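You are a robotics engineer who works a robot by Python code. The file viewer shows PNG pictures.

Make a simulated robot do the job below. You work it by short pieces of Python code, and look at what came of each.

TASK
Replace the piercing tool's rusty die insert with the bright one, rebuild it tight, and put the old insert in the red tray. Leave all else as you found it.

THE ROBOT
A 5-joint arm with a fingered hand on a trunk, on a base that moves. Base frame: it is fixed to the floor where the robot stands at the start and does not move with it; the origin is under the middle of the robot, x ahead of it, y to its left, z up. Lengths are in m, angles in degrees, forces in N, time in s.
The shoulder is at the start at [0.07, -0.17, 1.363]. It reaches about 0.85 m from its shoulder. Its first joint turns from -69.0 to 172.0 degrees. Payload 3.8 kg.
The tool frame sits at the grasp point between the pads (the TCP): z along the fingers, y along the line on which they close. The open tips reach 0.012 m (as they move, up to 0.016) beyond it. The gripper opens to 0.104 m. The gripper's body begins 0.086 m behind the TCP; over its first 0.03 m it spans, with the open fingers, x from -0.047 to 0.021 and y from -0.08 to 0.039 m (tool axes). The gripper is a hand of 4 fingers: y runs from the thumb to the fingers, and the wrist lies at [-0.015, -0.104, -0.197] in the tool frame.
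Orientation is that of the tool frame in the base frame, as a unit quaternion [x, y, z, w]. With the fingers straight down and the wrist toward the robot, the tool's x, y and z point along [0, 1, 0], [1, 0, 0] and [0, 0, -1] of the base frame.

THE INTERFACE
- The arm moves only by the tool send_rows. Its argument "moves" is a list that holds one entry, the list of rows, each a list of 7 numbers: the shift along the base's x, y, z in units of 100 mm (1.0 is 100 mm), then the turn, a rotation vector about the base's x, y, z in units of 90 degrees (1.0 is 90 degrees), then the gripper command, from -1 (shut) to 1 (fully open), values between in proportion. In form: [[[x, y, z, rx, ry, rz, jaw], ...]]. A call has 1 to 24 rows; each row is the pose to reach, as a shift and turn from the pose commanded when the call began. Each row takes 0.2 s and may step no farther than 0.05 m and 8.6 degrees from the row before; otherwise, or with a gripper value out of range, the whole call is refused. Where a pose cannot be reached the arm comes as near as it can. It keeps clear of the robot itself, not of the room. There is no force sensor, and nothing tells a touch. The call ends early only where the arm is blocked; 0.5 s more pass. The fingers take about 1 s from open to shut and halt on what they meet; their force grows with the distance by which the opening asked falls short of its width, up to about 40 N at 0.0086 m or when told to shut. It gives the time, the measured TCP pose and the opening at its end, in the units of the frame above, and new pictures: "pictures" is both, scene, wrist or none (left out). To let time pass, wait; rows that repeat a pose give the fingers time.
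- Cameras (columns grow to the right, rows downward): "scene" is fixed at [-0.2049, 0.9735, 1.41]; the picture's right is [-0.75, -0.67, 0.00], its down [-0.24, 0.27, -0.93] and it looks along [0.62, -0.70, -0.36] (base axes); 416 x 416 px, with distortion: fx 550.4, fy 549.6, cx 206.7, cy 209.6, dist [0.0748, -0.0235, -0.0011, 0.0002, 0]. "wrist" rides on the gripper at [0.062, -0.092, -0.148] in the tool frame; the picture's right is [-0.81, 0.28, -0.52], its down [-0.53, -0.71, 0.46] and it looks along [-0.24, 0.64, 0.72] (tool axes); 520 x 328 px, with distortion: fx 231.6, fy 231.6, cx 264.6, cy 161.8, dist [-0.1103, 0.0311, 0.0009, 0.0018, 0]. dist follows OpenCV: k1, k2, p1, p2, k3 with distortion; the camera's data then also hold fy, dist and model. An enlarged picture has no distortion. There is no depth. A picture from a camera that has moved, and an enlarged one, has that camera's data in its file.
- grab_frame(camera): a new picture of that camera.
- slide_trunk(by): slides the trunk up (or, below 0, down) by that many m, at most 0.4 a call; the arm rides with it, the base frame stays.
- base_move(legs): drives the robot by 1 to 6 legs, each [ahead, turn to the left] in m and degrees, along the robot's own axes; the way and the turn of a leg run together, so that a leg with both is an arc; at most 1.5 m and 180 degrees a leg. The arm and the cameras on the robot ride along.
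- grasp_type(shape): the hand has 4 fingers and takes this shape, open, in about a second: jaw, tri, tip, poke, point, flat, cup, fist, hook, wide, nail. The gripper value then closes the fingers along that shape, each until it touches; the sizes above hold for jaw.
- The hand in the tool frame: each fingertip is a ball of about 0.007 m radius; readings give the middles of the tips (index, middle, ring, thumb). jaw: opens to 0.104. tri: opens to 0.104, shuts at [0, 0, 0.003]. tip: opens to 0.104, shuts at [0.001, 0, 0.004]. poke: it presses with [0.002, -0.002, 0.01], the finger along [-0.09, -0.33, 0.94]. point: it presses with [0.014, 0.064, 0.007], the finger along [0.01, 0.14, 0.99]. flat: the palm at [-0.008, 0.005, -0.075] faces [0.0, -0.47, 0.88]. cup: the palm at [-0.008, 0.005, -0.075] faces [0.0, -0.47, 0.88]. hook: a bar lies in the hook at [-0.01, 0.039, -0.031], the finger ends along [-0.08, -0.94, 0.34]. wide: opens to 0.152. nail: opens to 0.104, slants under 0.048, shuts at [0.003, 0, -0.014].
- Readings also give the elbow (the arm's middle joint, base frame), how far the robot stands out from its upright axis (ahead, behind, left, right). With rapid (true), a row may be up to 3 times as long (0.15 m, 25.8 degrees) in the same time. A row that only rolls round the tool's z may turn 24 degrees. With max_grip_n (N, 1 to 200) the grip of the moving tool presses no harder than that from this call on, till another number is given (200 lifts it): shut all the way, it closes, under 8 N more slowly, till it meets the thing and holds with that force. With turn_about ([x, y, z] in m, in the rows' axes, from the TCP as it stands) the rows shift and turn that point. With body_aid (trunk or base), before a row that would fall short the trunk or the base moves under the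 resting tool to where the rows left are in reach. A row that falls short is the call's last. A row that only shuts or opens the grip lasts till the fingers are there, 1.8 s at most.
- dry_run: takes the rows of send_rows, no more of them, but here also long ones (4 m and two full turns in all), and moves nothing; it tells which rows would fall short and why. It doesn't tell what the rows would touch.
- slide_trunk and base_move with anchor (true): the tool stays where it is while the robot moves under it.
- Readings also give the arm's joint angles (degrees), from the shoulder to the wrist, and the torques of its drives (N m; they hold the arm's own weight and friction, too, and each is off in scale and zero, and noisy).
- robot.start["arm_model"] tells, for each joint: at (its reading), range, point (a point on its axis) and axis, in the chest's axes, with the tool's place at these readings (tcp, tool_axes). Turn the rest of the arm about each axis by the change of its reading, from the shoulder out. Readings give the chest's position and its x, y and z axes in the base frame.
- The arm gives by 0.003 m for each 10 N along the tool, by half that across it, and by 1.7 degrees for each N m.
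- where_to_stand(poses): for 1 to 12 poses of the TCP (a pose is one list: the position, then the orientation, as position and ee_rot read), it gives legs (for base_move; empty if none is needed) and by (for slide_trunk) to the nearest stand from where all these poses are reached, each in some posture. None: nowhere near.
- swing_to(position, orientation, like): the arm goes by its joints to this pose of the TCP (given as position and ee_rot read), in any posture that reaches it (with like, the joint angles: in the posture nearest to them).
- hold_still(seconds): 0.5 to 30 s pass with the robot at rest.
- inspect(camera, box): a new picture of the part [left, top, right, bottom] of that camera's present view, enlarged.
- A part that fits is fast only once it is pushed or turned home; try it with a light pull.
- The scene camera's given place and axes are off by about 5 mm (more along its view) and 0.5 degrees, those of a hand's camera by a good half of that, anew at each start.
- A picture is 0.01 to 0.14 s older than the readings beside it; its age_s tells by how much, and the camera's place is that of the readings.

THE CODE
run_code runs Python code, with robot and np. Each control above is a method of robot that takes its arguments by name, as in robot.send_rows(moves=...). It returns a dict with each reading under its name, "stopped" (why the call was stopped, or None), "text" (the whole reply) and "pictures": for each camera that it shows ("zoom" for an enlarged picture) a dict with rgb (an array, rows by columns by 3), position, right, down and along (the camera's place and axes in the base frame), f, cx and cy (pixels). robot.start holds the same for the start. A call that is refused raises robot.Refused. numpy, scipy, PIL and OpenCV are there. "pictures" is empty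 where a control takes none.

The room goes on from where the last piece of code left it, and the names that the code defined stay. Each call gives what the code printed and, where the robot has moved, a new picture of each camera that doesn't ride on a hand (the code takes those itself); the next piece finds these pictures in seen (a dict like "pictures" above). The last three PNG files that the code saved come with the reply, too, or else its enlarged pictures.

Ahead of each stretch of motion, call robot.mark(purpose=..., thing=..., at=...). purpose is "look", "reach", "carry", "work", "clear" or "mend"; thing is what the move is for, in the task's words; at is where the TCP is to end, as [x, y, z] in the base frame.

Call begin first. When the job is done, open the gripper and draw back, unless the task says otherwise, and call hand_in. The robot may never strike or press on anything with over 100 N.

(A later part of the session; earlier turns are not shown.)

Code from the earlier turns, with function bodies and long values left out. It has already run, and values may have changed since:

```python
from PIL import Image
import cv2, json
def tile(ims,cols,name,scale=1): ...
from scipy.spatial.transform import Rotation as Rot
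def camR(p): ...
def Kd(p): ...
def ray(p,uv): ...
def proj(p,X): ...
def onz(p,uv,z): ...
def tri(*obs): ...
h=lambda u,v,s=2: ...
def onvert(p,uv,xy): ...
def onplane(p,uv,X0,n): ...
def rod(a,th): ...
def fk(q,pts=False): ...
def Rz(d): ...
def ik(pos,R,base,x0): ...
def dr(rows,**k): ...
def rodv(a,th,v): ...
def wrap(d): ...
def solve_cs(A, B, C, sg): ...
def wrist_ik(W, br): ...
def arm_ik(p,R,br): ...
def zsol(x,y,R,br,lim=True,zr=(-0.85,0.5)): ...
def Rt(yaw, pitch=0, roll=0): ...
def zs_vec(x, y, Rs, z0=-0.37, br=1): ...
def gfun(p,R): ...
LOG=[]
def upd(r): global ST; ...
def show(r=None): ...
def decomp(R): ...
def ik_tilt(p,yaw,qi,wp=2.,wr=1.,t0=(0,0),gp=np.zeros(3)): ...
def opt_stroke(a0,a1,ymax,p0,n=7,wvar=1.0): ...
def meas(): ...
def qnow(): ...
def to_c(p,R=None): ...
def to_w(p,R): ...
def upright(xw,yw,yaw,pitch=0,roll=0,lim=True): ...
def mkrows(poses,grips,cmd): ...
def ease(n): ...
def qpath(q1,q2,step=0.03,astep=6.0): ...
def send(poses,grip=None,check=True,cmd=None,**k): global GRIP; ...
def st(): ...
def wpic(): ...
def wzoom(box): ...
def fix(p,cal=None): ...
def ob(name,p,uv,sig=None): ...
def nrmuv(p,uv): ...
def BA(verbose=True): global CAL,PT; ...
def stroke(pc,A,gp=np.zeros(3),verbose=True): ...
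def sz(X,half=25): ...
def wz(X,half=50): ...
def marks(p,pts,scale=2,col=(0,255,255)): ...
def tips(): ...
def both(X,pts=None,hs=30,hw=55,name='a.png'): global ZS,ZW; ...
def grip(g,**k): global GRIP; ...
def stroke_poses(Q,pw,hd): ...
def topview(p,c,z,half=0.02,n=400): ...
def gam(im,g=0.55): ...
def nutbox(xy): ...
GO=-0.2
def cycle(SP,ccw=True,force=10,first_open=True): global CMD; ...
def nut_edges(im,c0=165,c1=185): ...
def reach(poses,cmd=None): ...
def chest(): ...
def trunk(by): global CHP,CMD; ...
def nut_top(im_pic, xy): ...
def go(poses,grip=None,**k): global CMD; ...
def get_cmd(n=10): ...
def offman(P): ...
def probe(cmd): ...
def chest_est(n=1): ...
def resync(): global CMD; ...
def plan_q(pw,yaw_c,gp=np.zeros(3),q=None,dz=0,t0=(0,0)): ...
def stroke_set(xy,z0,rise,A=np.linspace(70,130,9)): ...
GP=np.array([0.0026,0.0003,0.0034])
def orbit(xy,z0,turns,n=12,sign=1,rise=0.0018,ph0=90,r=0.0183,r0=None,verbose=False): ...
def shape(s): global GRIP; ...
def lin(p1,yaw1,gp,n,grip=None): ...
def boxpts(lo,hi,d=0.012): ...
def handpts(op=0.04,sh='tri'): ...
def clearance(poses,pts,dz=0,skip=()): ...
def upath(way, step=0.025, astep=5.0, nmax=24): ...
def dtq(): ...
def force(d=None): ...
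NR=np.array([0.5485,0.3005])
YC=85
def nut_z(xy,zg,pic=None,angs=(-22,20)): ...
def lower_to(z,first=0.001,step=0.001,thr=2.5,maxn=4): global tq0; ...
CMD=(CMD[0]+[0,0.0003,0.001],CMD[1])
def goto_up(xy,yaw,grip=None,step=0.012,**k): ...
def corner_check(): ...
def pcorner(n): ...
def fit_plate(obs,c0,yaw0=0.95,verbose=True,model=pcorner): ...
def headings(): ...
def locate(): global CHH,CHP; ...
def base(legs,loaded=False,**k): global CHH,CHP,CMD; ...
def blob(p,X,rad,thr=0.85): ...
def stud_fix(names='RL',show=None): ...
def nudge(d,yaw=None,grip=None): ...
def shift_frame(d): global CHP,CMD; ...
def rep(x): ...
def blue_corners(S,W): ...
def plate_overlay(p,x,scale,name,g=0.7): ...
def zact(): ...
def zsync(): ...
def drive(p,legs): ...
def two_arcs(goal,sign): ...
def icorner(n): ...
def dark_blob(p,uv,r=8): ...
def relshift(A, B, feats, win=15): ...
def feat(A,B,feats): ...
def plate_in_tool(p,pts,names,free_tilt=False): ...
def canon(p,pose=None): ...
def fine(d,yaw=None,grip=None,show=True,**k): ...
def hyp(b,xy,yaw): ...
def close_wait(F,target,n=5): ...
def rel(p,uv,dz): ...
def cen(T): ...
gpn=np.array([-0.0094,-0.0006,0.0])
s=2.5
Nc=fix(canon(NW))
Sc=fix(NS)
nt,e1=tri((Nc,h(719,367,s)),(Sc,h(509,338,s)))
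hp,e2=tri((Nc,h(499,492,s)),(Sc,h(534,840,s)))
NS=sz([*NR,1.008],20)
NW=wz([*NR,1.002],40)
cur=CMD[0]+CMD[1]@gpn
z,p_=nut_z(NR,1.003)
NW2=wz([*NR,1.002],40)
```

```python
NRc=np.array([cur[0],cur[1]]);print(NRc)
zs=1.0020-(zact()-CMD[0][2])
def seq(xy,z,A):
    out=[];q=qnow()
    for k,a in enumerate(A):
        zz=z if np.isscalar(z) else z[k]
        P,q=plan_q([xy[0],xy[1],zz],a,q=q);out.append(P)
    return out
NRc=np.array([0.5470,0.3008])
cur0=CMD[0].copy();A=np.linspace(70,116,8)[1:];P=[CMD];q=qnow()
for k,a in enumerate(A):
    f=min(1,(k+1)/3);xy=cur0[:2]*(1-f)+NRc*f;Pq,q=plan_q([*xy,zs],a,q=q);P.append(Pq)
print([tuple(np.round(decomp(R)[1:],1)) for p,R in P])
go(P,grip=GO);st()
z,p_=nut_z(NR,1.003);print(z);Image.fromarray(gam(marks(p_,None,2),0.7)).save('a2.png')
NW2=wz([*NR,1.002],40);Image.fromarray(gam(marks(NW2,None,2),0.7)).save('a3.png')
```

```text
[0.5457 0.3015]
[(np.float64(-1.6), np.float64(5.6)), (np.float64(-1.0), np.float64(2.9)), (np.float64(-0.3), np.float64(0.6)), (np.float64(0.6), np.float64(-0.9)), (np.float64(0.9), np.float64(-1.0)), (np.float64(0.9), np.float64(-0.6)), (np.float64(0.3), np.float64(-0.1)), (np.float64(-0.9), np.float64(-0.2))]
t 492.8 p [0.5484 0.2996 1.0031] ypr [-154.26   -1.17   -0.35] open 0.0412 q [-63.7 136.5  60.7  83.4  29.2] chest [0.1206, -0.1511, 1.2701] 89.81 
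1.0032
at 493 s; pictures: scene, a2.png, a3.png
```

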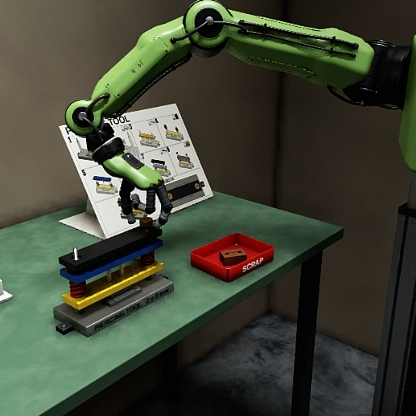

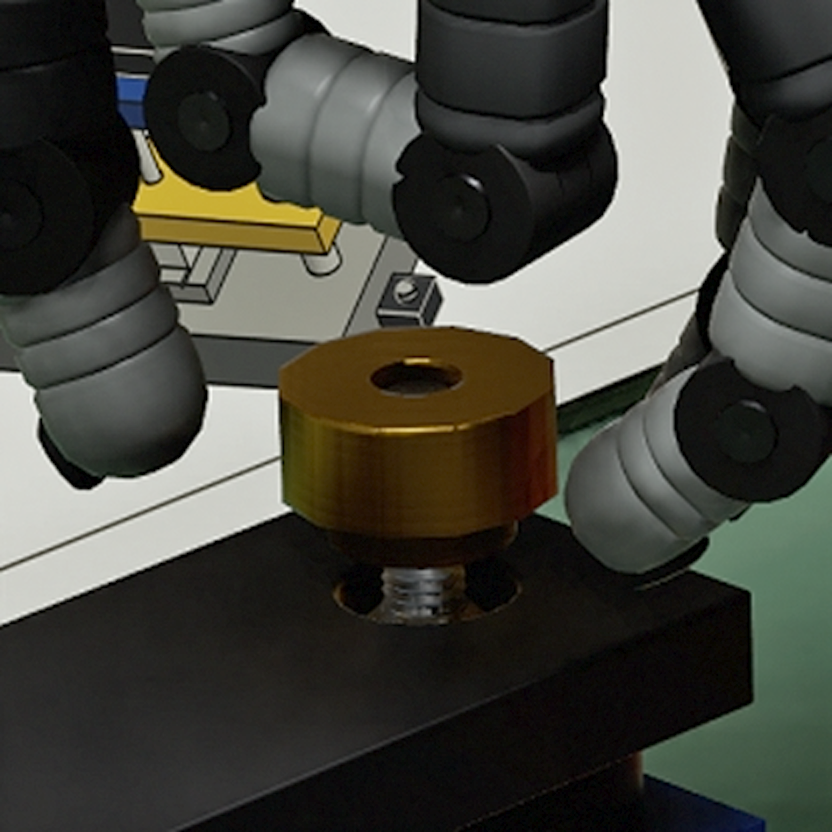

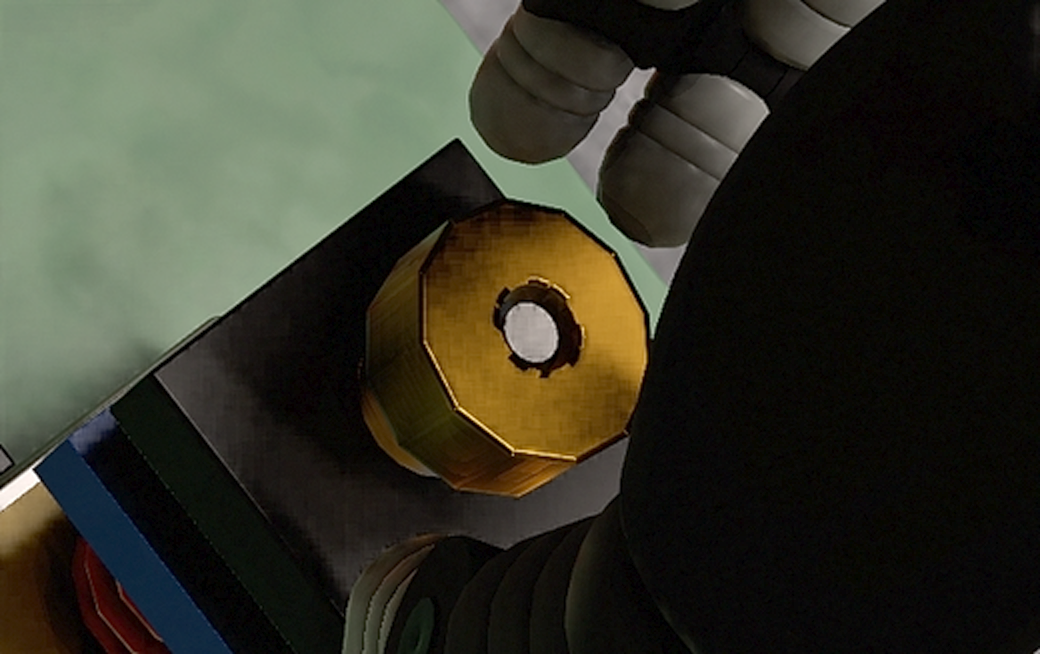

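```python
r=rel(NW2,h(537,327),1.0032-zact());print('nut-TCP',r,CMD[0])
NRc=CMD[0][:2]+r[:2]*0.8;print(NRc)
A=np.linspace(116,74,7);P=seq(NRc,np.linspace(zs-0.0008,zs-0.0014,7),A)
go([P[0],P[0]]+P[1:],grip=[GO,-1]+[-1]*6,max_grip_n=10);st();print(np.array(ST['fingertips']))
z1,p1=nut_z(NR,1.003);tq0=np.array(ST['joint torques'])
fine([0,0,0.003],show=False);z2,p2=nut_z(NR,1.003);print(z1,z2,force(),ST['position'])
tile([gam(marks(p,None,1.3),0.7) for p in (p1,p2)],2,'a1.png')
```

```text
nut-TCP [-0.0004  0.0003  0.0006] [0.547  0.3008 1.0009]
[0.5467 0.301 ]
t 495.7 p [0.5471 0.3008 1.0006] ypr [163.57  -0.91   1.61] open 0.0191 q [-50.1 123.3  76.1  59.3  63.5] chest [0.1217, -0.1525, 1.2706] 89.81 
[[ 0.0084  0.0169  0.004 ]
 [-0.0091  0.0152  0.0032]
 [-0.0247 -0.0052 -0.0659]
 [ 0.0002 -0.019   0.0029]]
1.0077 1.006 [-3.9  4.4 -7.8] [0.5496, 0.3002, 1.0014]
at 496 s; pictures: scene, a1.png
```

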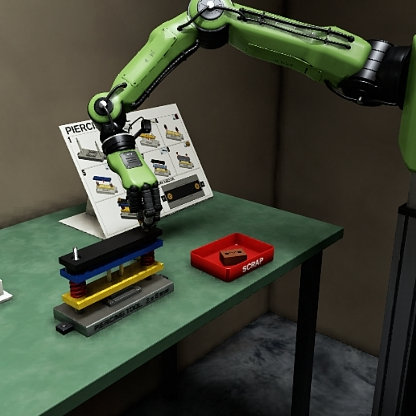

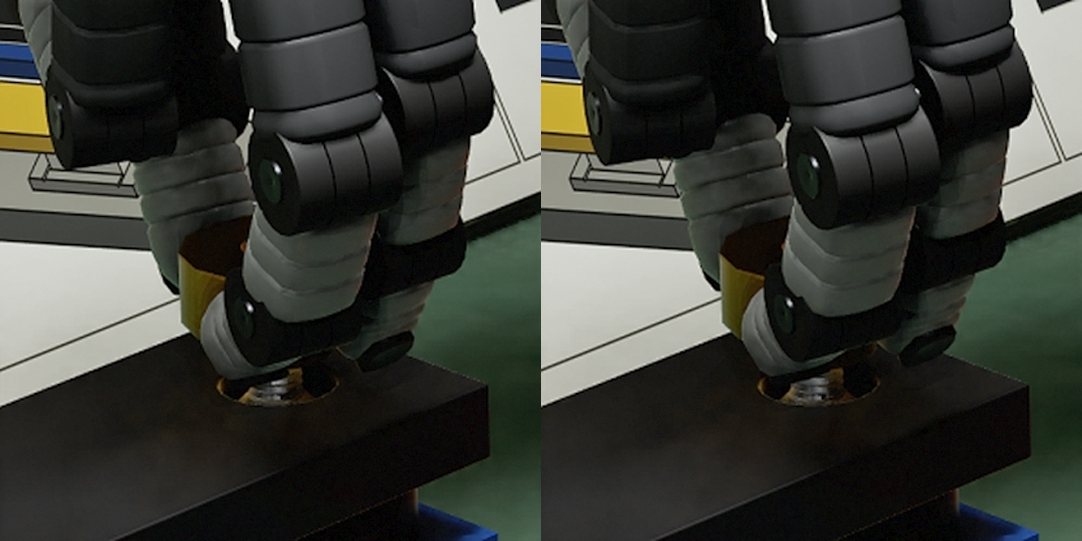

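```python
pk=[l for l in LOG if l.get('shape')=='poke']
print(len(pk))
for l in pk[:30]: print(l['time'],l['position'],l['opening'],l['fingertips'][0],round(l['chest position'][2],3))
print(GP,YC)
```

```text
22
114.3 [0.5453, 0.4825, 1.0329] 0.0 [0.0022, 0.0042, 0.0041] 1.232
115.3 [0.5491, 0.4816, 1.0314] 0.0 [0.0023, 0.0009, 0.003] 1.232
116.2 [0.5494, 0.4821, 1.0125] 0.0 [0.0031, -0.0011, 0.0027] 1.213
121.4 [0.5438, 0.4849, 1.0111] 0.0 [0.0018, 0.0002, 0.004] 1.212
121.9 [0.5448, 0.484, 1.0111] 0.0 [0.0018, 0.0002, 0.004] 1.211
122.9 [0.5458, 0.4841, 1.033] 0.0 [0.0033, -0.0032, 0.0023] 1.232
149.6 [0.5452, 0.495, 1.0349] 0.0 [0.002, 0.0073, 0.0045] 1.232
150.7 [0.5449, 0.4952, 1.002] 0.0 [0.002, 0.0009, 0.0026] 1.198
154.4 [0.5446, 0.4903, 1.0012] 0.0 [0.002, 0.0009, 0.0026] 1.198
159.9 [0.5449, 0.4899, 1.0028] 0.0 [0.0023, -0.0014, 0.0032] 1.199
165.5 [0.544, 0.4884, 1.0061] 0.0 [0.0016, 0.0069, 0.0055] 1.199
166.1 [0.5433, 0.4892, 1.0055] 0.0 [0.0019, -0.0002, 0.0033] 1.199
166.8 [0.5444, 0.4935, 1.0106] 0.0 [0.0028, -0.0009, 0.0037] 1.199
167.9 [0.5455, 0.4942, 1.0354] 0.0 [0.0012, -0.0002, 0.0031] 1.225
203.8 [0.5497, 0.3268, 1.0349] 0.0 [0.0018, 0.0023, 0.003] 1.251
204.9 [0.549, 0.327, 0.9988] 0.0 [0.0015, 0.0008, 0.0023] 1.214
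210.2 [0.551, 0.3209, 1.0003] 0.0 [0.0035, -0.0033, 0.0014] 1.214
215.5 [0.5487, 0.3207, 0.9988] 0.0 [0.0035, -0.0033, 0.0014] 1.214
220.8 [0.5489, 0.3208, 1.0017] 0.0 [0.0035, -0.0012, 0.0014] 1.214
223.9 [0.5513, 0.3204, 1.0012] 0.0 [0.0014, 0.0042, 0.0037] 1.214
224.5 [0.5493, 0.3247, 1.0052] 0.0 [0.002, -0.0001, 0.0025] 1.214
225.5 [0.5497, 0.3239, 1.0345] 0.0 [0.002, -0.0001, 0.0025] 1.243
[0.0026 0.0003 0.0034] 85
at 496 s; pictures: none, as the robot has not moved
```

```python
grip(GO);trunk(0.028);zsync();shape('poke')
NRo=np.array([0.5473,0.3010]);zb=0.9966
dzs=0.03
P0,q=plan_q([NRo[0],NRo[1]+0.023,CMD[0][2]-0.0034],YC,GP);print(P0[0],decomp(P0[1]))
go(lin([NRo[0],NRo[1]+0.023,CMD[0][2]-0.0034],YC,GP,3));zsync()
trunk(zb+0.0034-zact());zsync();st();print(zact(),CMD[0],tips()[0])
z,p_=nut_z(NR,1.003);print(z);NS=sz([*NR,1.0],26);Image.fromarray(gam(marks(NS,None,2),0.7)).save('a1.png')
```

```text
[0.5476 0.3262 1.0302] (np.float64(174.81225484870504), np.float64(3.788538919443336), np.float64(-6.686773862787257))
t 502.6 p [0.55   0.326  1.0016] ypr [174.93   3.36  -6.72] open 0.0 q [-50.6 127.4  75.5  57.8  51.7] chest [0.1197, -0.1523, 1.2664] 89.81 
1.0024603342431837 [0.5476 0.3262 0.9989] [0.5504 0.3245 0.9976]
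1.0031
at 503 s; pictures: scene, a1.png
```

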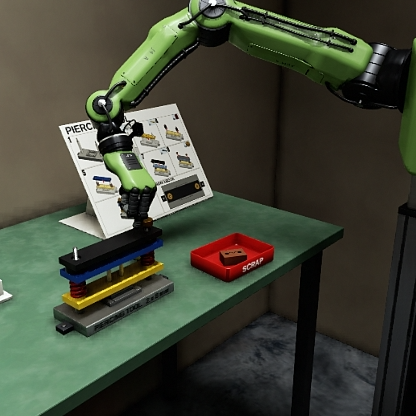

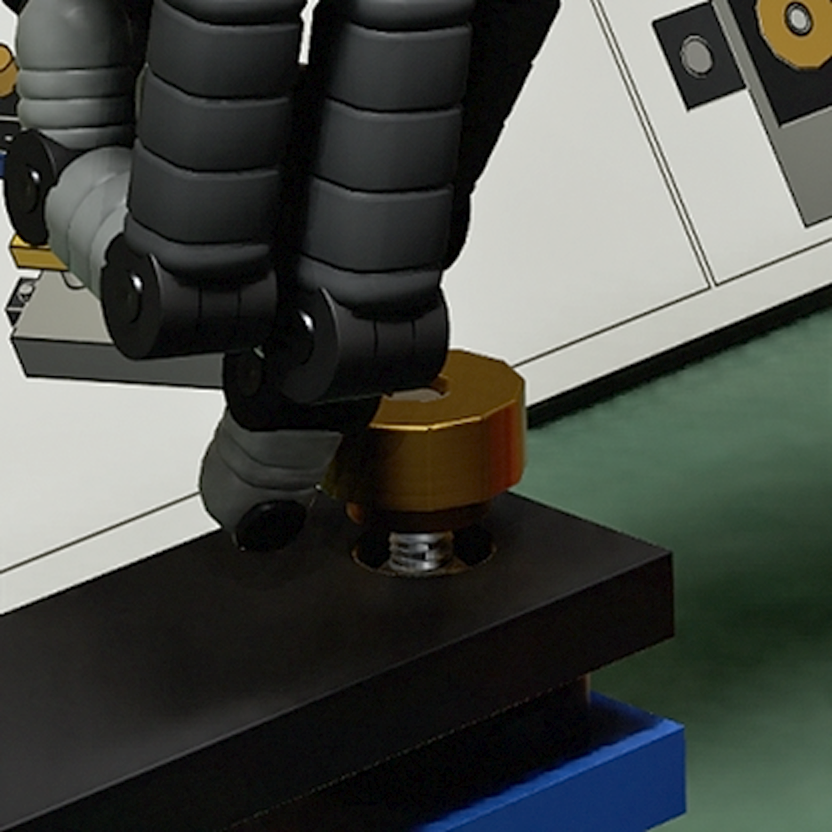

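```python
off=np.array(ST['position'])-CMD[0];print(off,to_w(*fk(qnow()))[0]-CMD[0])
NRo=np.array([0.5462,0.3010]);zb0=(CMD[0]+CMD[1]@GP)[2]-0.001;print(zb0)
P=orbit(NRo,zb0,2,sign=-1,rise=0.0009,r=0.0163,r0=0.023,verbose=True)
go(P);st();print(tips()[0],ST['fingertips'][0])
z,p_=nut_z(NR,1.002);print(z);NS=sz([*NR,1.0],26);Image.fromarray(gam(marks(NS,None,2),0.7)).save('a1.png')
```

```text
[ 0.0024 -0.0002  0.0027] [ 0.0018 -0.0003  0.0035]
0.9942193074771691
[(np.float64(3.1), np.float64(-5.6)), (np.float64(1.9), np.float64(-3.6)), (np.float64(0.9), np.float64(-1.7)), (np.float64(-0.2), np.float64(0.4)), (np.float64(-1.0), np.float64(2.2)), (np.float64(-1.4), np.float64(3.1)), (np.float64(-1.3), np.float64(2.8)), (np.float64(-0.6), np.float64(1.3)), (np.float64(0.4), np.float64(-0.8)), (np.float64(1.5), np.float64(-3.0)), (np.float64(2.4), np.float64(-4.6)), (np.float64(2.9), np.float64(-5.3))]
t 507.8 p [0.5503 0.3204 0.9966] ypr [174.78   2.53  -4.99] open 0.0 q [-51.1 127.1  75.1  59.3  52.4] chest [0.1222, -0.1514, 1.2631] 89.81 
[0.5488 0.3185 0.993 ] [0.0023, 0.0015, 0.0034]
1.0017
at 508 s; pictures: scene, a1.png
```

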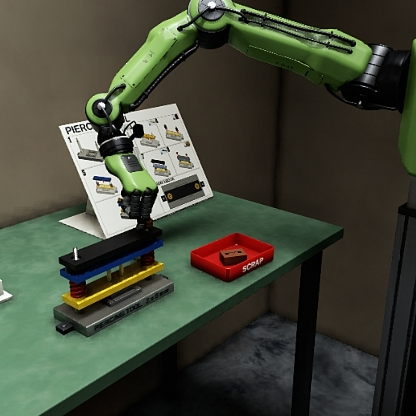

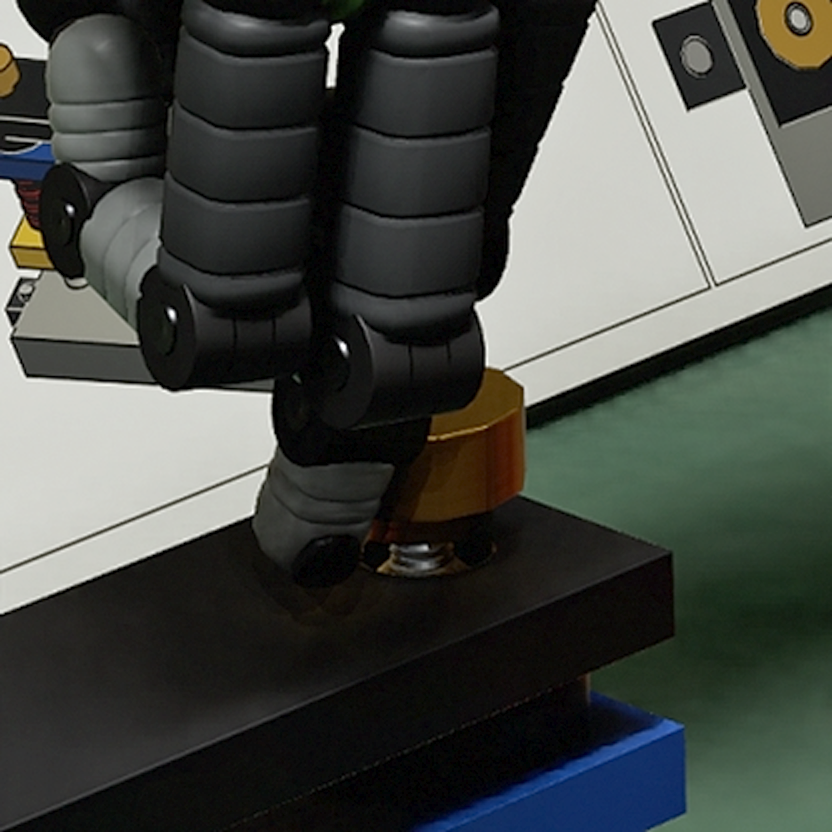

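```python
zb0=(CMD[0]+CMD[1]@GP)[2]
P=orbit(NRo,zb0,2,sign=-1,rise=0.0002,r=0.0161);go(P);z,p_=nut_z(NR,1.0,angs=(10,40));print(z,tips()[0],ST['time'])
if z>0.9992:
    zb0=(CMD[0]+CMD[1]@GP)[2]
    P=orbit(NRo,zb0,2 if z>0.9996 else 1,sign=-1,rise=0.0001,r=0.0161);go(P);z,p_=nut_z(NR,0.999,angs=(10,40));print(z,tips()[0],ST['time'])
st();NS=sz([*NR,1.0],26);Image.fromarray(gam(marks(NS,None,2),0.7)).save('a1.png')
```

```text
1.0 [0.5453 0.3186 0.992 ] 513.1
!! time: 518.1
position: [0.5346, 0.2872, 0.9942]
ee_rot: [-0.668, 0.744, 0.008, -0.001]
opening: 0.0
shape: poke
fingertips: [[0.0053, -0.0137, -0.0029], [-0.0087, -0.0029, -0.0466], [-0.0252, -0.007, -0.0553], [0.0062, -0.0045, -0.0395]]
joint angles: [-51.7, 126.0, 0.0, 77.7, 0.0, 61.1, 55.0]
joint torques: [22.56, 14.81, -0.42, -7.58, -0.01, -5.43, -1.18]
elbow: [0.5668, 0.089, 1.3659]
joints allow a turn about the tool's z of: [0.0, 0.0]
trunk travel left (down, up): [-0.718, 0.222]
robot x, y, heading: [0.1218, -0.153, 89.8]
stands out: [0.502, 0.272, 0.309, 0.581]
chest position: [0.1223, -0.1597, 1.2661]
chest axes: [[0.0088, 0.9999, 0.007], [-1.0, 0.0088, 0.0011], [0.001, -0.007, 1.0]]
stopped in row 23: the arm was blocked; the commanded pose is now the measured one
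0.9984 [0.5477 0.2804 0.9969] 518.1
t 518.1 p [0.5346 0.2872 0.9942] ypr [173.84  -0.76  -0.53] open 0.0 q [-51.7 126.   77.7  61.1  55. ] chest [0.1223, -0.1597, 1.2661] 89.81 stopped in row 23: the arm was blocked; the commanded pose is now the measured one
at 518 s; pictures: scene, a1.png
```

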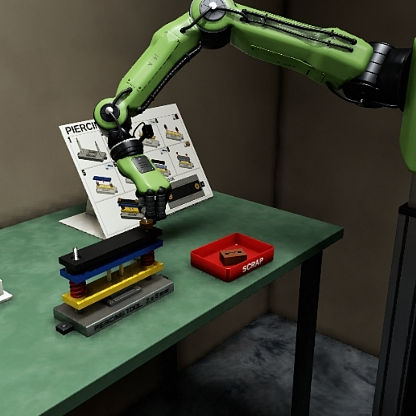

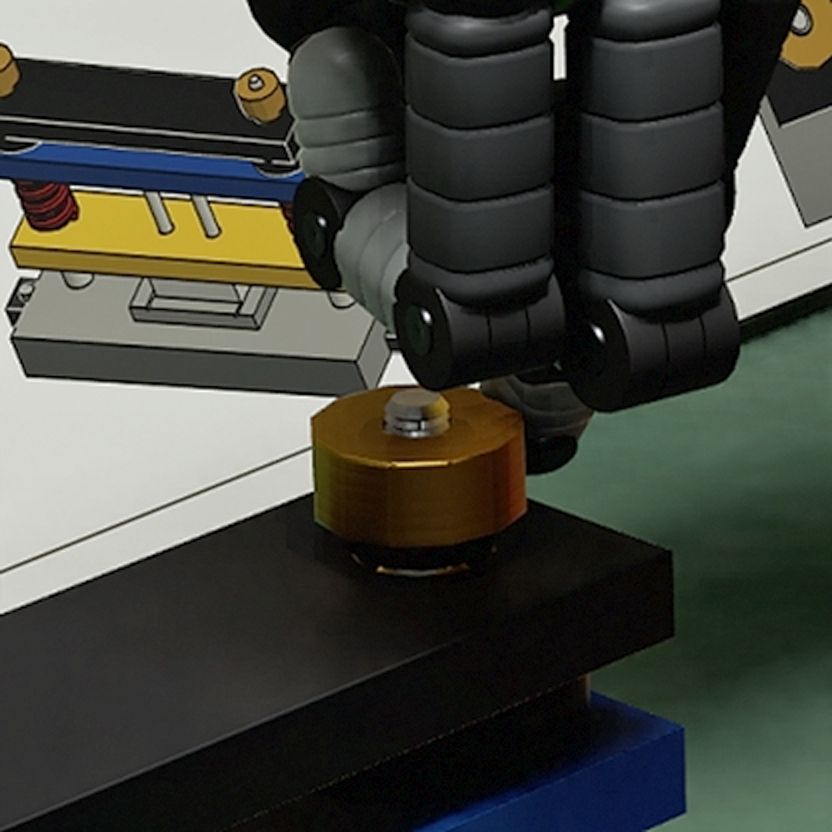

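```python
tq0=np.array(LOG[-2]['joint torques']);print(tq0,ST['joint torques'],force())
resync();print(CMD[0],decomp(CMD[1]),meas()[0],decomp(meas()[1]))
```

```text
[16.14  7.66 -0.35 -4.64  0.03  0.3   0.04] [22.56, 14.81, -0.42, -7.58, -0.01, -5.43, -1.18] [ 15.  -39.5  12.4]
resync: dp [-0.0153 -0.0242 -0.005 ] drot [-4.99  4.14 -0.8 ] off [ 0.0007 -0.0003] chest est-CHP [ 0.0034 -0.0081  0.0038] [ 0.0008 -0.0068  0.0006]
[0.5312 0.2951 0.9905] (np.float64(174.1124017225084), np.float64(-0.7051937543260794), np.float64(-0.030957119003096462)) [0.5346 0.2872 0.9942] (np.float64(173.84161952375447), np.float64(-0.7587510750468429), np.float64(-0.5272671078230748))
at 518 s; pictures: scene
```

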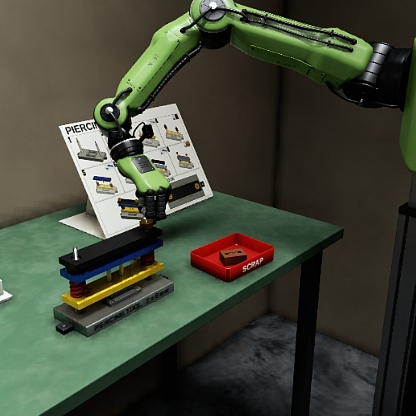

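```python
robot.mark(purpose='mend',thing='right brass nut (free the fingertip)',at=[0.547,0.278,1.03])
go(lin([0.5465,0.2745,0.995],YC,GP,3));st();print(ST['fingertips'][0],force(),tips()[0])
```

```text
t 519.2 p [0.5537 0.2794 0.9986] ypr [174.95  -2.3    4.89] open 0.0 q [-54.6 126.   70.6  71.3  55.4] chest [0.1217, -0.1522, 1.2647] 89.81 
[0.0018, 0.0104, 0.0064] [ 0.8  0.4 -2.1] [0.5429 0.278  0.9928]
at 519 s; pictures: scene
```

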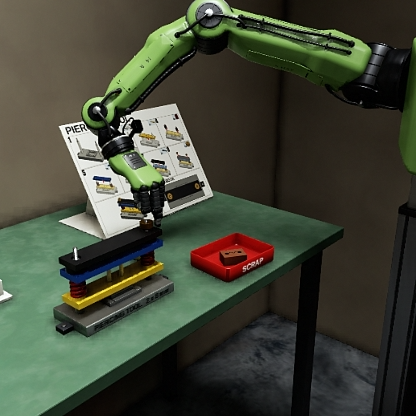

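```python
trunk(0.032);locate();zsync();resync();shape('tri')
robot.mark(purpose='work',thing='right brass nut (tighten)',at=[NR[0],NR[1],0.9975])
NRc=np.array([0.5472,0.301])
P=lin([*NRc,CMD[0][2]],124,np.zeros(3),7);print([tuple(np.round(decomp(R)[1:],1)) for p,R in P],to_c(P[-1][0]))
go(P,grip=GO);zsync();st();print(zact())
NW=wz([*NR,0.9985],40);Image.fromarray(gam(marks(NW,None,2),0.7)).save('a1.png')
```

```text
headings [89.51 89.54 89.6 ] est [ 0.1219 -0.1516  1.2968] chest [ 0.1213 -0.1524  1.2964] CHP [ 0.1218 -0.1518  1.2975]
resync: dp [0.0046 0.0023 0.0005] drot [ 0.71 -0.61  0.13] off [ 0.0007 -0.0003] chest est-CHP [0.     0.0002 0.0002] [-0.0005 -0.0006 -0.0002]
[(np.float64(-2.0), np.float64(3.6)), (np.float64(-1.7), np.float64(2.2)), (np.float64(-1.3), np.float64(1.1)), (np.float64(-1.2), np.float64(0.5)), (np.float64(-1.6), np.float64(-0.1)), (np.float64(-2.0), np.float64(-2.4)), (np.float64(-2.0), np.float64(-5.4))] [ 0.4563 -0.4217 -0.2669]
t 523.5 p [0.5462 0.3001 1.0302] ypr [-146.33   -1.84   -5.39] open 0.042 q [-64.  136.9  60.3  85.   19.9] chest [0.1211, -0.1529, 1.2964] 89.53 
1.0298758057079278
at 524 s; pictures: scene, a1.png
```

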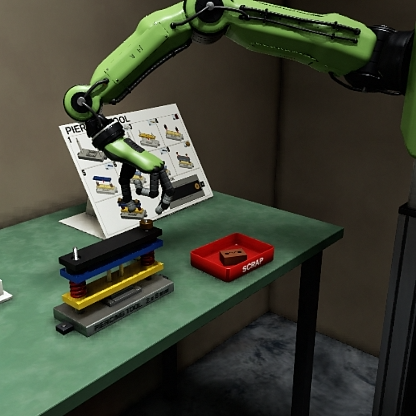

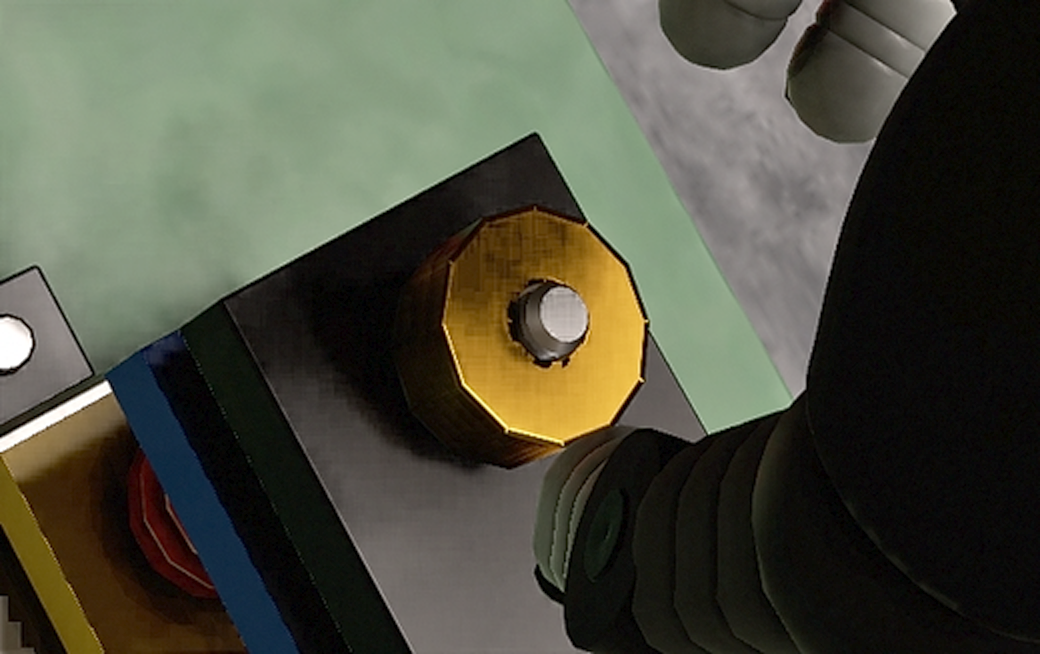

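```python
def nut_fit(p,c0,z,show=None):
    f=fix(canon(p)) if 'tool' in p else fix(p)
    g=cv2.GaussianBlur(p['rgb'].astype(np.float32),(0,0),0.7);g=g[...,0]+0.5*g[...,1]-1.0*g[...,2]
    def poly(v,dr):
        a=np.radians(v[2]+np.arange(13)*30);V=np.c_[np.cos(a),np.sin(a)]*(v[3]+dr)
        t=np.linspace(0,1,9)[:-1,None];X=np.concatenate([V[i]*(1-t)+V[i+1]*t for i in range(12)])+v[:2]
        return proj(f,np.c_[X,np.full(len(X),z)]).astype(np.float32)
    def smp(uv): return cv2.remap(g,uv[None,:,0],uv[None,:,1],cv2.INTER_LINEAR)[0]
    def sc(v): return np.sum(np.sqrt(np.clip(smp(poly(v,-0.00018))-smp(poly(v,0.00018)),0,None)))
    from scipy.optimize import minimize
    best=None
    for ph in range(0,30,5):
        r=minimize(lambda u:-sc(np.r_[c0[0]+u[0]*1e-3,c0[1]+u[1]*1e-3,ph+u[2]*10,0.0135+u[3]*1e-3]),np.zeros(4),method='Nelder-Mead',options=dict(initial_simplex=np.r_[np.zeros((1,4)),np.eye(4)*0.3],xatol=0.01,fatol=0.1))
        if best is None or r.fun<best[0]: best=(r.fun,np.r_[c0[0]+r.x[0]*1e-3,c0[1]+r.x[1]*1e-3,(ph+r.x[2]*10)%30,0.0135+r.x[3]*1e-3])
    v=best[1]
    if show:
        im=gam(marks(p,None,2),0.7)
        for uv in poly(v,0)[::8]: cv2.circle(im,tuple(int(round(a)) for a in (uv+0.5)*2-0.5),4,(0,255,255),1)
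        Image.fromarray(im).save(show)
    return v
Nc=fix(canon(NW));zt_=NW['tool'][0][2]+0.9984-zact()
V=np.array([onz(Nc,h(*uv),zt_) for uv in [(535,208),(586,224),(648,321),(644,380),(563,445),(507,431),(463,384),(443,323),(451,263),(486,221)]])
c=onz(Nc,h(546,326),zt_);d=V-c;print(c,np.hypot(d[:,0],d[:,1]).round(4),(np.degrees(np.arctan2(d[:,1],d[:,0]))%30).round(1))
v=nut_fit(NW,c,zt_,'a1.png');print(v,v[:2]-NW['tool'][0][:2])
```

```text
[0.5476 0.3007 0.9987] [0.0134 0.0136 0.0137 0.0135 0.0128 0.0127 0.0125 0.0126 0.013  0.0132] [2.6 3.5 6.  6.8 5.9 4.6 2.9 2.2 2.  1.9]
[0.5473 0.3004 4.1765 0.0129] [0.0011 0.0003]
at 524 s; pictures: a1.png
```

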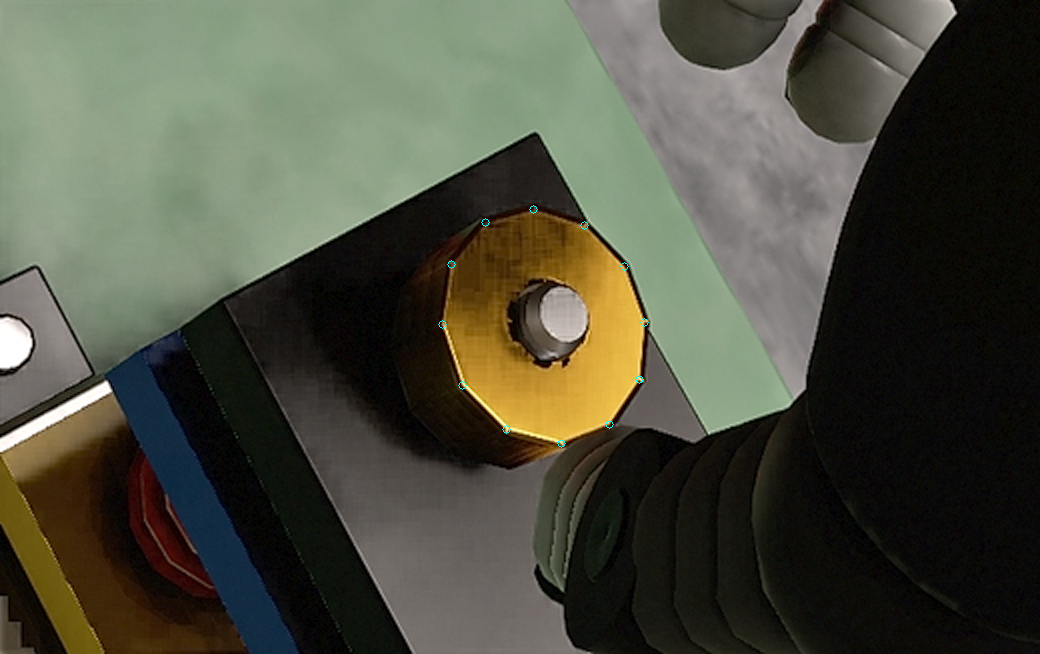

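```python
NRc=CMD[0][:2]+0.6*(v[:2]-NW['tool'][0][:2])
trunk(0.9972-zact());zsync();print(zact(),CMD[0])
zs=CMD[0][2]+0.9972-zact()
A=np.linspace(124,66,9);SP=seq(NRc,zs,A);print([tuple(np.round(decomp(R)[1:],1)) for p,R in SP])
go([SP[0],SP[0]],grip=[GO,-1],max_grip_n=40);st();print(np.array(ST['fingertips']));tq0=np.array(ST['joint torques'])
if ST['opening']<0.021:
    go(SP[1:]);st();print(np.array(ST['fingertips']),dtq())
NW2=wz([*NR,0.9985],45);Image.fromarray(gam(marks(NW2,None,2),0.7)).save('a1.png')
```

```text
0.9977362725037493 [0.5472 0.301  0.998 ]
[(np.float64(-1.8), np.float64(-5.6)), (np.float64(-0.9), np.float64(-0.2)), (np.float64(0.5), np.float64(-0.1)), (np.float64(1.1), np.float64(-0.8)), (np.float64(1.0), np.float64(-1.2)), (np.float64(0.5), np.float64(-0.9)), (np.float64(-0.1), np.float64(0.2)), (np.float64(-0.6), np.float64(2.0)), (np.float64(-1.1), np.float64(4.3))]
t 526.2 p [0.5463 0.3011 0.9975] ypr [-146.44   -1.69   -5.34] open 0.0185 q [-64.1 136.9  60.3  84.8  19.9] chest [0.1225, -0.1514, 1.2643] 89.53 
[[ 0.0091  0.0158  0.0034]
 [-0.0096  0.0128  0.0028]
 [-0.0251 -0.0062 -0.0581]
 [-0.0003 -0.017   0.0021]]
Traceback (most recent call last):
  File "code199", line 7, in <module>
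    go(SP[1:]);st();print(np.array(ST['fingertips']),dtq())
    ~~^^^^^^^^
  File "code36", line 12, in go
    r=send(poses,grip=grip,cmd=CMD,**k)
  File "code20", line 41, in send
    r=upd(robot.send_rows(moves=[rows],**k));GRIP=grips[-1]
          ~~~~~~~~~~~~~~~^^^^^^^^^^^^^^^^^^
Refused: row 1 steps farther than a row can; nothing moved
at 526 s; pictures: scene
```

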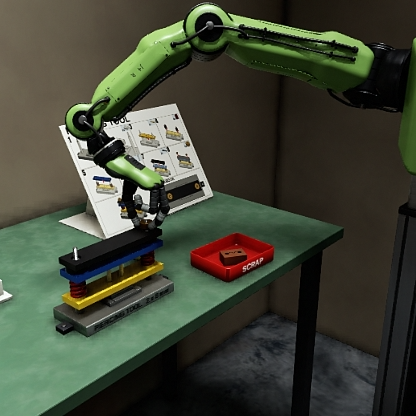

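```python
A=np.r_[124,120,np.linspace(115,66,8)];SP=seq(NRc,zs,A)
go(SP[1:]);st();print(np.array(ST['fingertips']),dtq())
NW2=wz([*NR,0.9985],45);Image.fromarray(gam(marks(NW2,None,2),0.7)).save('a1.png')
NS=sz([*NR,1.0],26);Image.fromarray(gam(marks(NS,None,2),0.7)).save('a2.png')
```

```text
t 528.6 p [0.5489 0.3054 0.9979] ypr [155.36  -1.19   4.41] open 0.0051 q [-48.3 122.3  77.   57.2  71.5] chest [0.1212, -0.15, 1.2613] 89.53 
[[ 0.0087  0.0138  0.0051]
 [-0.0107  0.0048  0.0019]
 [-0.025  -0.0046 -0.0665]
 [-0.012  -0.0025 -0.0019]] [-7.3   1.42  5.07  3.03  0.32]
at 529 s; pictures: scene, a1.png, a2.png
```

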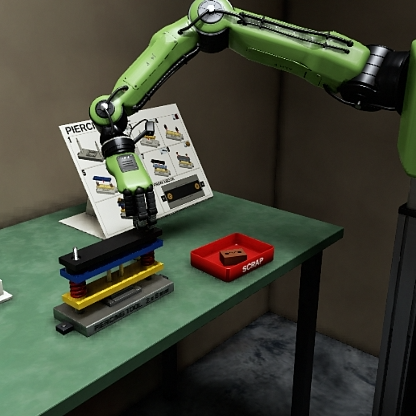

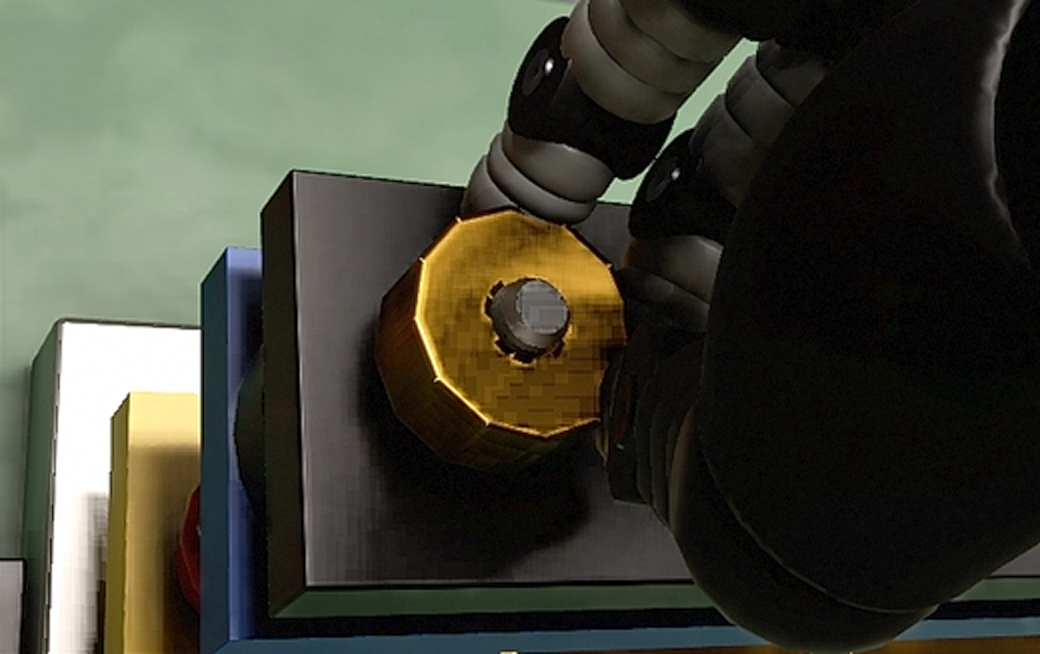

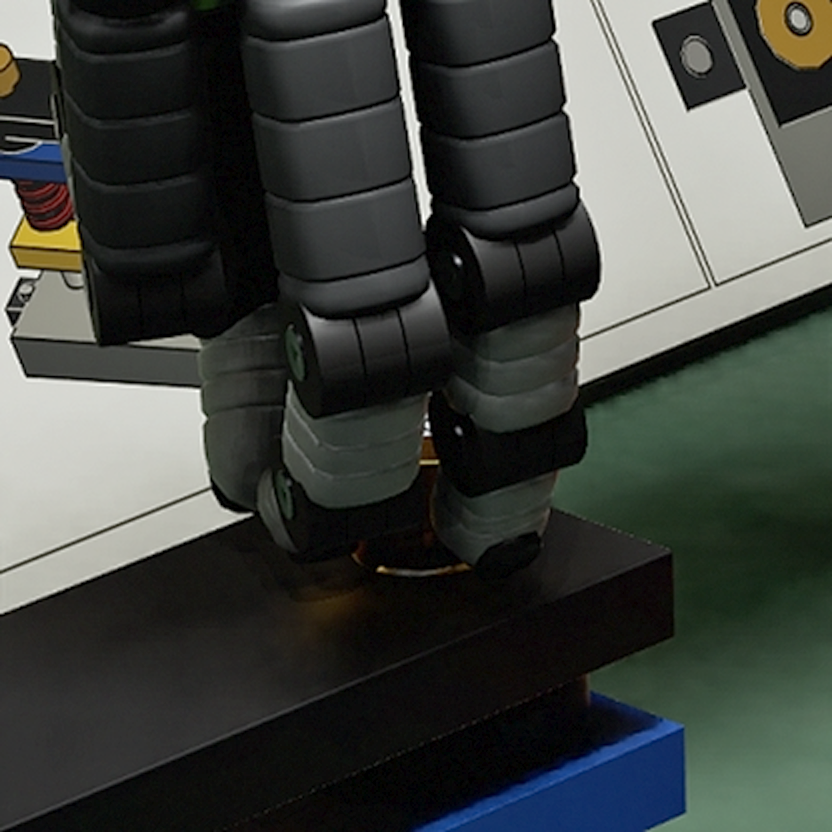

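```python
zt_=NW2['tool'][0][2]+0.9984-zact();c=onz(fix(canon(NW2)),h(523,322),zt_)
v2=nut_fit(NW2,c,zt_,'a1.png');print(v,v2)
for l in LOG:
    if 60<l['time']<205 and l.get('shape')=='tri' and abs(l['position'][2]-0.998)<0.006 and l['opening']<0.03:
        R=Rot.from_quat(l['ee_rot']).as_matrix();print(l['time'],l['position'],np.round(decomp(R),1),l['opening'],[l['fingertips'][i] for i in (0,1,3)],l['joint torques'][-1])
```

```text
[0.5473 0.3004 4.1765 0.0129] [0.5484 0.3014 3.99   0.013 ]
64.4 [0.5467, 0.4714, 0.9984] [-141.5   -2.9   -3.9] 0.0192 [[0.0086, 0.0178, 0.0044], [-0.0092, 0.0167, 0.0035], [-0.0002, -0.0158, 0.0031]] 0.14
70.7 [0.545, 0.471, 1.0004] [-142.    -2.7   -3.7] 0.0179 [[0.0088, 0.0176, 0.004], [-0.0085, 0.0144, 0.0056], [-0.0001, -0.0173, 0.0025]] 0.21
77.0 [0.5461, 0.4716, 0.9992] [-141.9   -2.7   -3.9] 0.0179 [[0.0089, 0.0158, 0.0045], [-0.0098, 0.0159, 0.0043], [0.0014, -0.0178, 0.0028]] 0.14
83.2 [0.5457, 0.4718, 1.0009] [-141.7   -2.8   -3.7] 0.0213 [[0.0093, 0.0167, 0.0039], [-0.0092, 0.0181, 0.0041], [0.0001, -0.0157, 0.0028]] 0.03
89.8 [0.5459, 0.471, 1.0] [-141.8   -2.9   -3.7] 0.0207 [[0.0085, 0.0184, 0.0039], [-0.0083, 0.0155, 0.004], [0.0001, -0.0157, 0.0028]] 0.17
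96.4 [0.5453, 0.471, 0.9998] [-141.8   -2.8   -3.7] 0.0205 [[0.0089, 0.0157, 0.0039], [-0.0093, 0.0161, 0.0044], [-0.0016, -0.0166, 0.0019]] 0.16
102.6 [0.5453, 0.4714, 1.0003] [-141.5   -2.9   -3.8] 0.0192 [[0.0089, 0.0169, 0.004], [-0.0093, 0.0161, 0.0044], [0.0002, -0.0176, 0.0033]] 0.13
108.8 [0.5449, 0.4707, 0.9998] [-141.5   -3.    -3.8] 0.0176 [[0.009, 0.0163, 0.0037], [-0.0096, 0.015, 0.0033], [0.0002, -0.0176, 0.0033]] 0.07
127.0 [0.545, 0.4707, 1.0009] [168.6   0.1  -0.1] 0.0203 [[0.0091, 0.0164, 0.0036], [-0.0078, 0.0167, 0.0039], [0.0005, -0.0205, 0.0032]] 0.06
127.9 [0.5455, 0.4694, 1.0015] [168.6   0.    0. ] 0.0184 [[0.0081, 0.0162, 0.0039], [-0.0091, 0.0166, 0.0038], [0.0001, -0.0181, 0.0035]] 0.03
128.4 [0.5457, 0.4694, 1.0011] [168.6   0.1  -0.1] 0.0187 [[0.0081, 0.0162, 0.0039], [-0.0077, 0.0167, 0.0035], [-0.0006, -0.0177, 0.003]] -0.03
130.2 [0.5456, 0.4697, 1.0013] [-141.5   -2.8   -3.1] 0.0181 [[0.008, 0.0157, 0.0022], [-0.008, 0.016, 0.0051], [-0.0006, -0.0177, 0.003]] -0.1
136.8 [0.5458, 0.4698, 1.0013] [-141.5   -2.8   -3.5] 0.0192 [[0.0086, 0.0153, 0.004], [-0.0089, 0.0168, 0.0042], [0.0012, -0.0173, 0.0029]] 0.04
143.2 [0.5435, 0.4697, 1.0028] [-141.4   -2.8   -3.2] 0.0173 [[0.0086, 0.0153, 0.004], [-0.0099, 0.0132, 0.0041], [-0.0005, -0.0179, 0.0027]] 0.12
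172.6 [0.5455, 0.4699, 1.0034] [168.4  -0.2   0. ] 0.0204 [[0.0078, 0.017, 0.0045], [-0.009, 0.0165, 0.0038], [-0.001, -0.0164, 0.0029]] 0.09
194.1 [0.5497, 0.3022, 0.9959] [162.3  -0.5   1.6] 0.0137 [[0.0128, 0.0137, 0.0019], [-0.0094, 0.0131, 0.003], [0.0013, -0.0161, 0.002]] 0.18
195.8 [0.5479, 0.3058, 0.9948] [-162.1    1.2   -0.5] 0.0123 [[0.0078, 0.0183, 0.0038], [-0.0096, 0.0063, 0.0021], [0.0114, -0.0149, 0.0022]] 0.47
196.4 [0.5481, 0.3055, 0.9949] [-156.3    0.3    0.1] 0.0122 [[0.0081, 0.018, 0.0049], [-0.0095, 0.0068, 0.0021], [0.0111, -0.0134, 0.0019]] 0.34
196.9 [0.548, 0.3054, 0.9951] [-150.   -1.   -1.] 0.0122 [[0.0074, 0.0178, 0.0035], [-0.01, 0.008, 0.0032], [0.0105, -0.0144, 0.0026]] 0.41
197.8 [0.5529, 0.2897, 0.994] [-144.3   -3.6   -2.9] 0.0115 [[0.0044, 0.0042, -0.0002], [-0.009, 0.0151, 0.004], [-0.0253, -0.0112, -0.0037]] -1.11
at 529 s; pictures: a1.png
```

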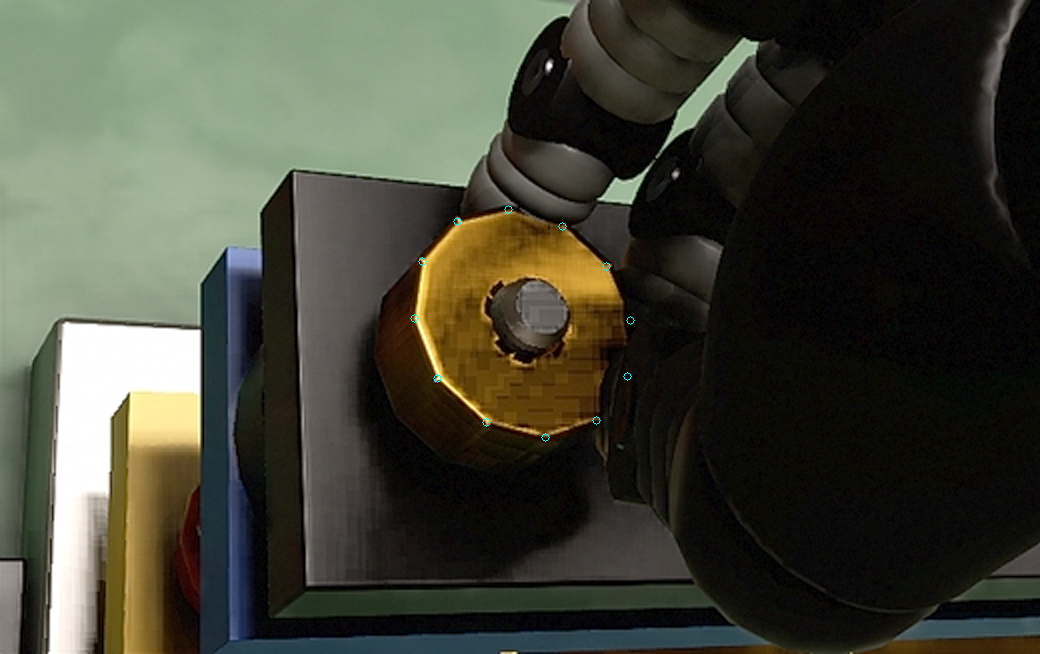

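```python
p_before=p_
SP2=seq(NRc,zs,np.linspace(66,116,8))
go([CMD]+SP2[1:],grip=GO);st();print(np.array(ST['fingertips']))
z,p_after=nut_z(NR,0.999,angs=(10,40));print(z)
NW3=wz([*NR,0.9985],40);zt_=NW3['tool'][0][2]+0.9984-zact();v3=nut_fit(NW3,onz(fix(canon(NW3)),h(525,326),zt_),zt_,'a2.png');print(v3,v3[:2]-NW3['tool'][0][:2])
tile([gam(marks(p,None,1.5),0.7) for p in (p_before,p_after)],2,'a1.png')
```

```text
t 531.8 p [0.5462 0.3012 0.9957] ypr [-154.42   -0.61    0.11] open 0.0433 q [-63.6 137.2  61.2  82.6  29.7] chest [0.1198, -0.1514, 1.2666] 89.53 
[[ 0.009   0.028   0.0044]
 [-0.0079  0.0278  0.0037]
 [-0.0256 -0.0064 -0.0561]
 [-0.0001 -0.0287  0.0027]]
0.9983
[0.5475 0.3014 3.4163 0.0129] [0.0013 0.0002]
at 532 s; pictures: scene, a2.png, a1.png
```

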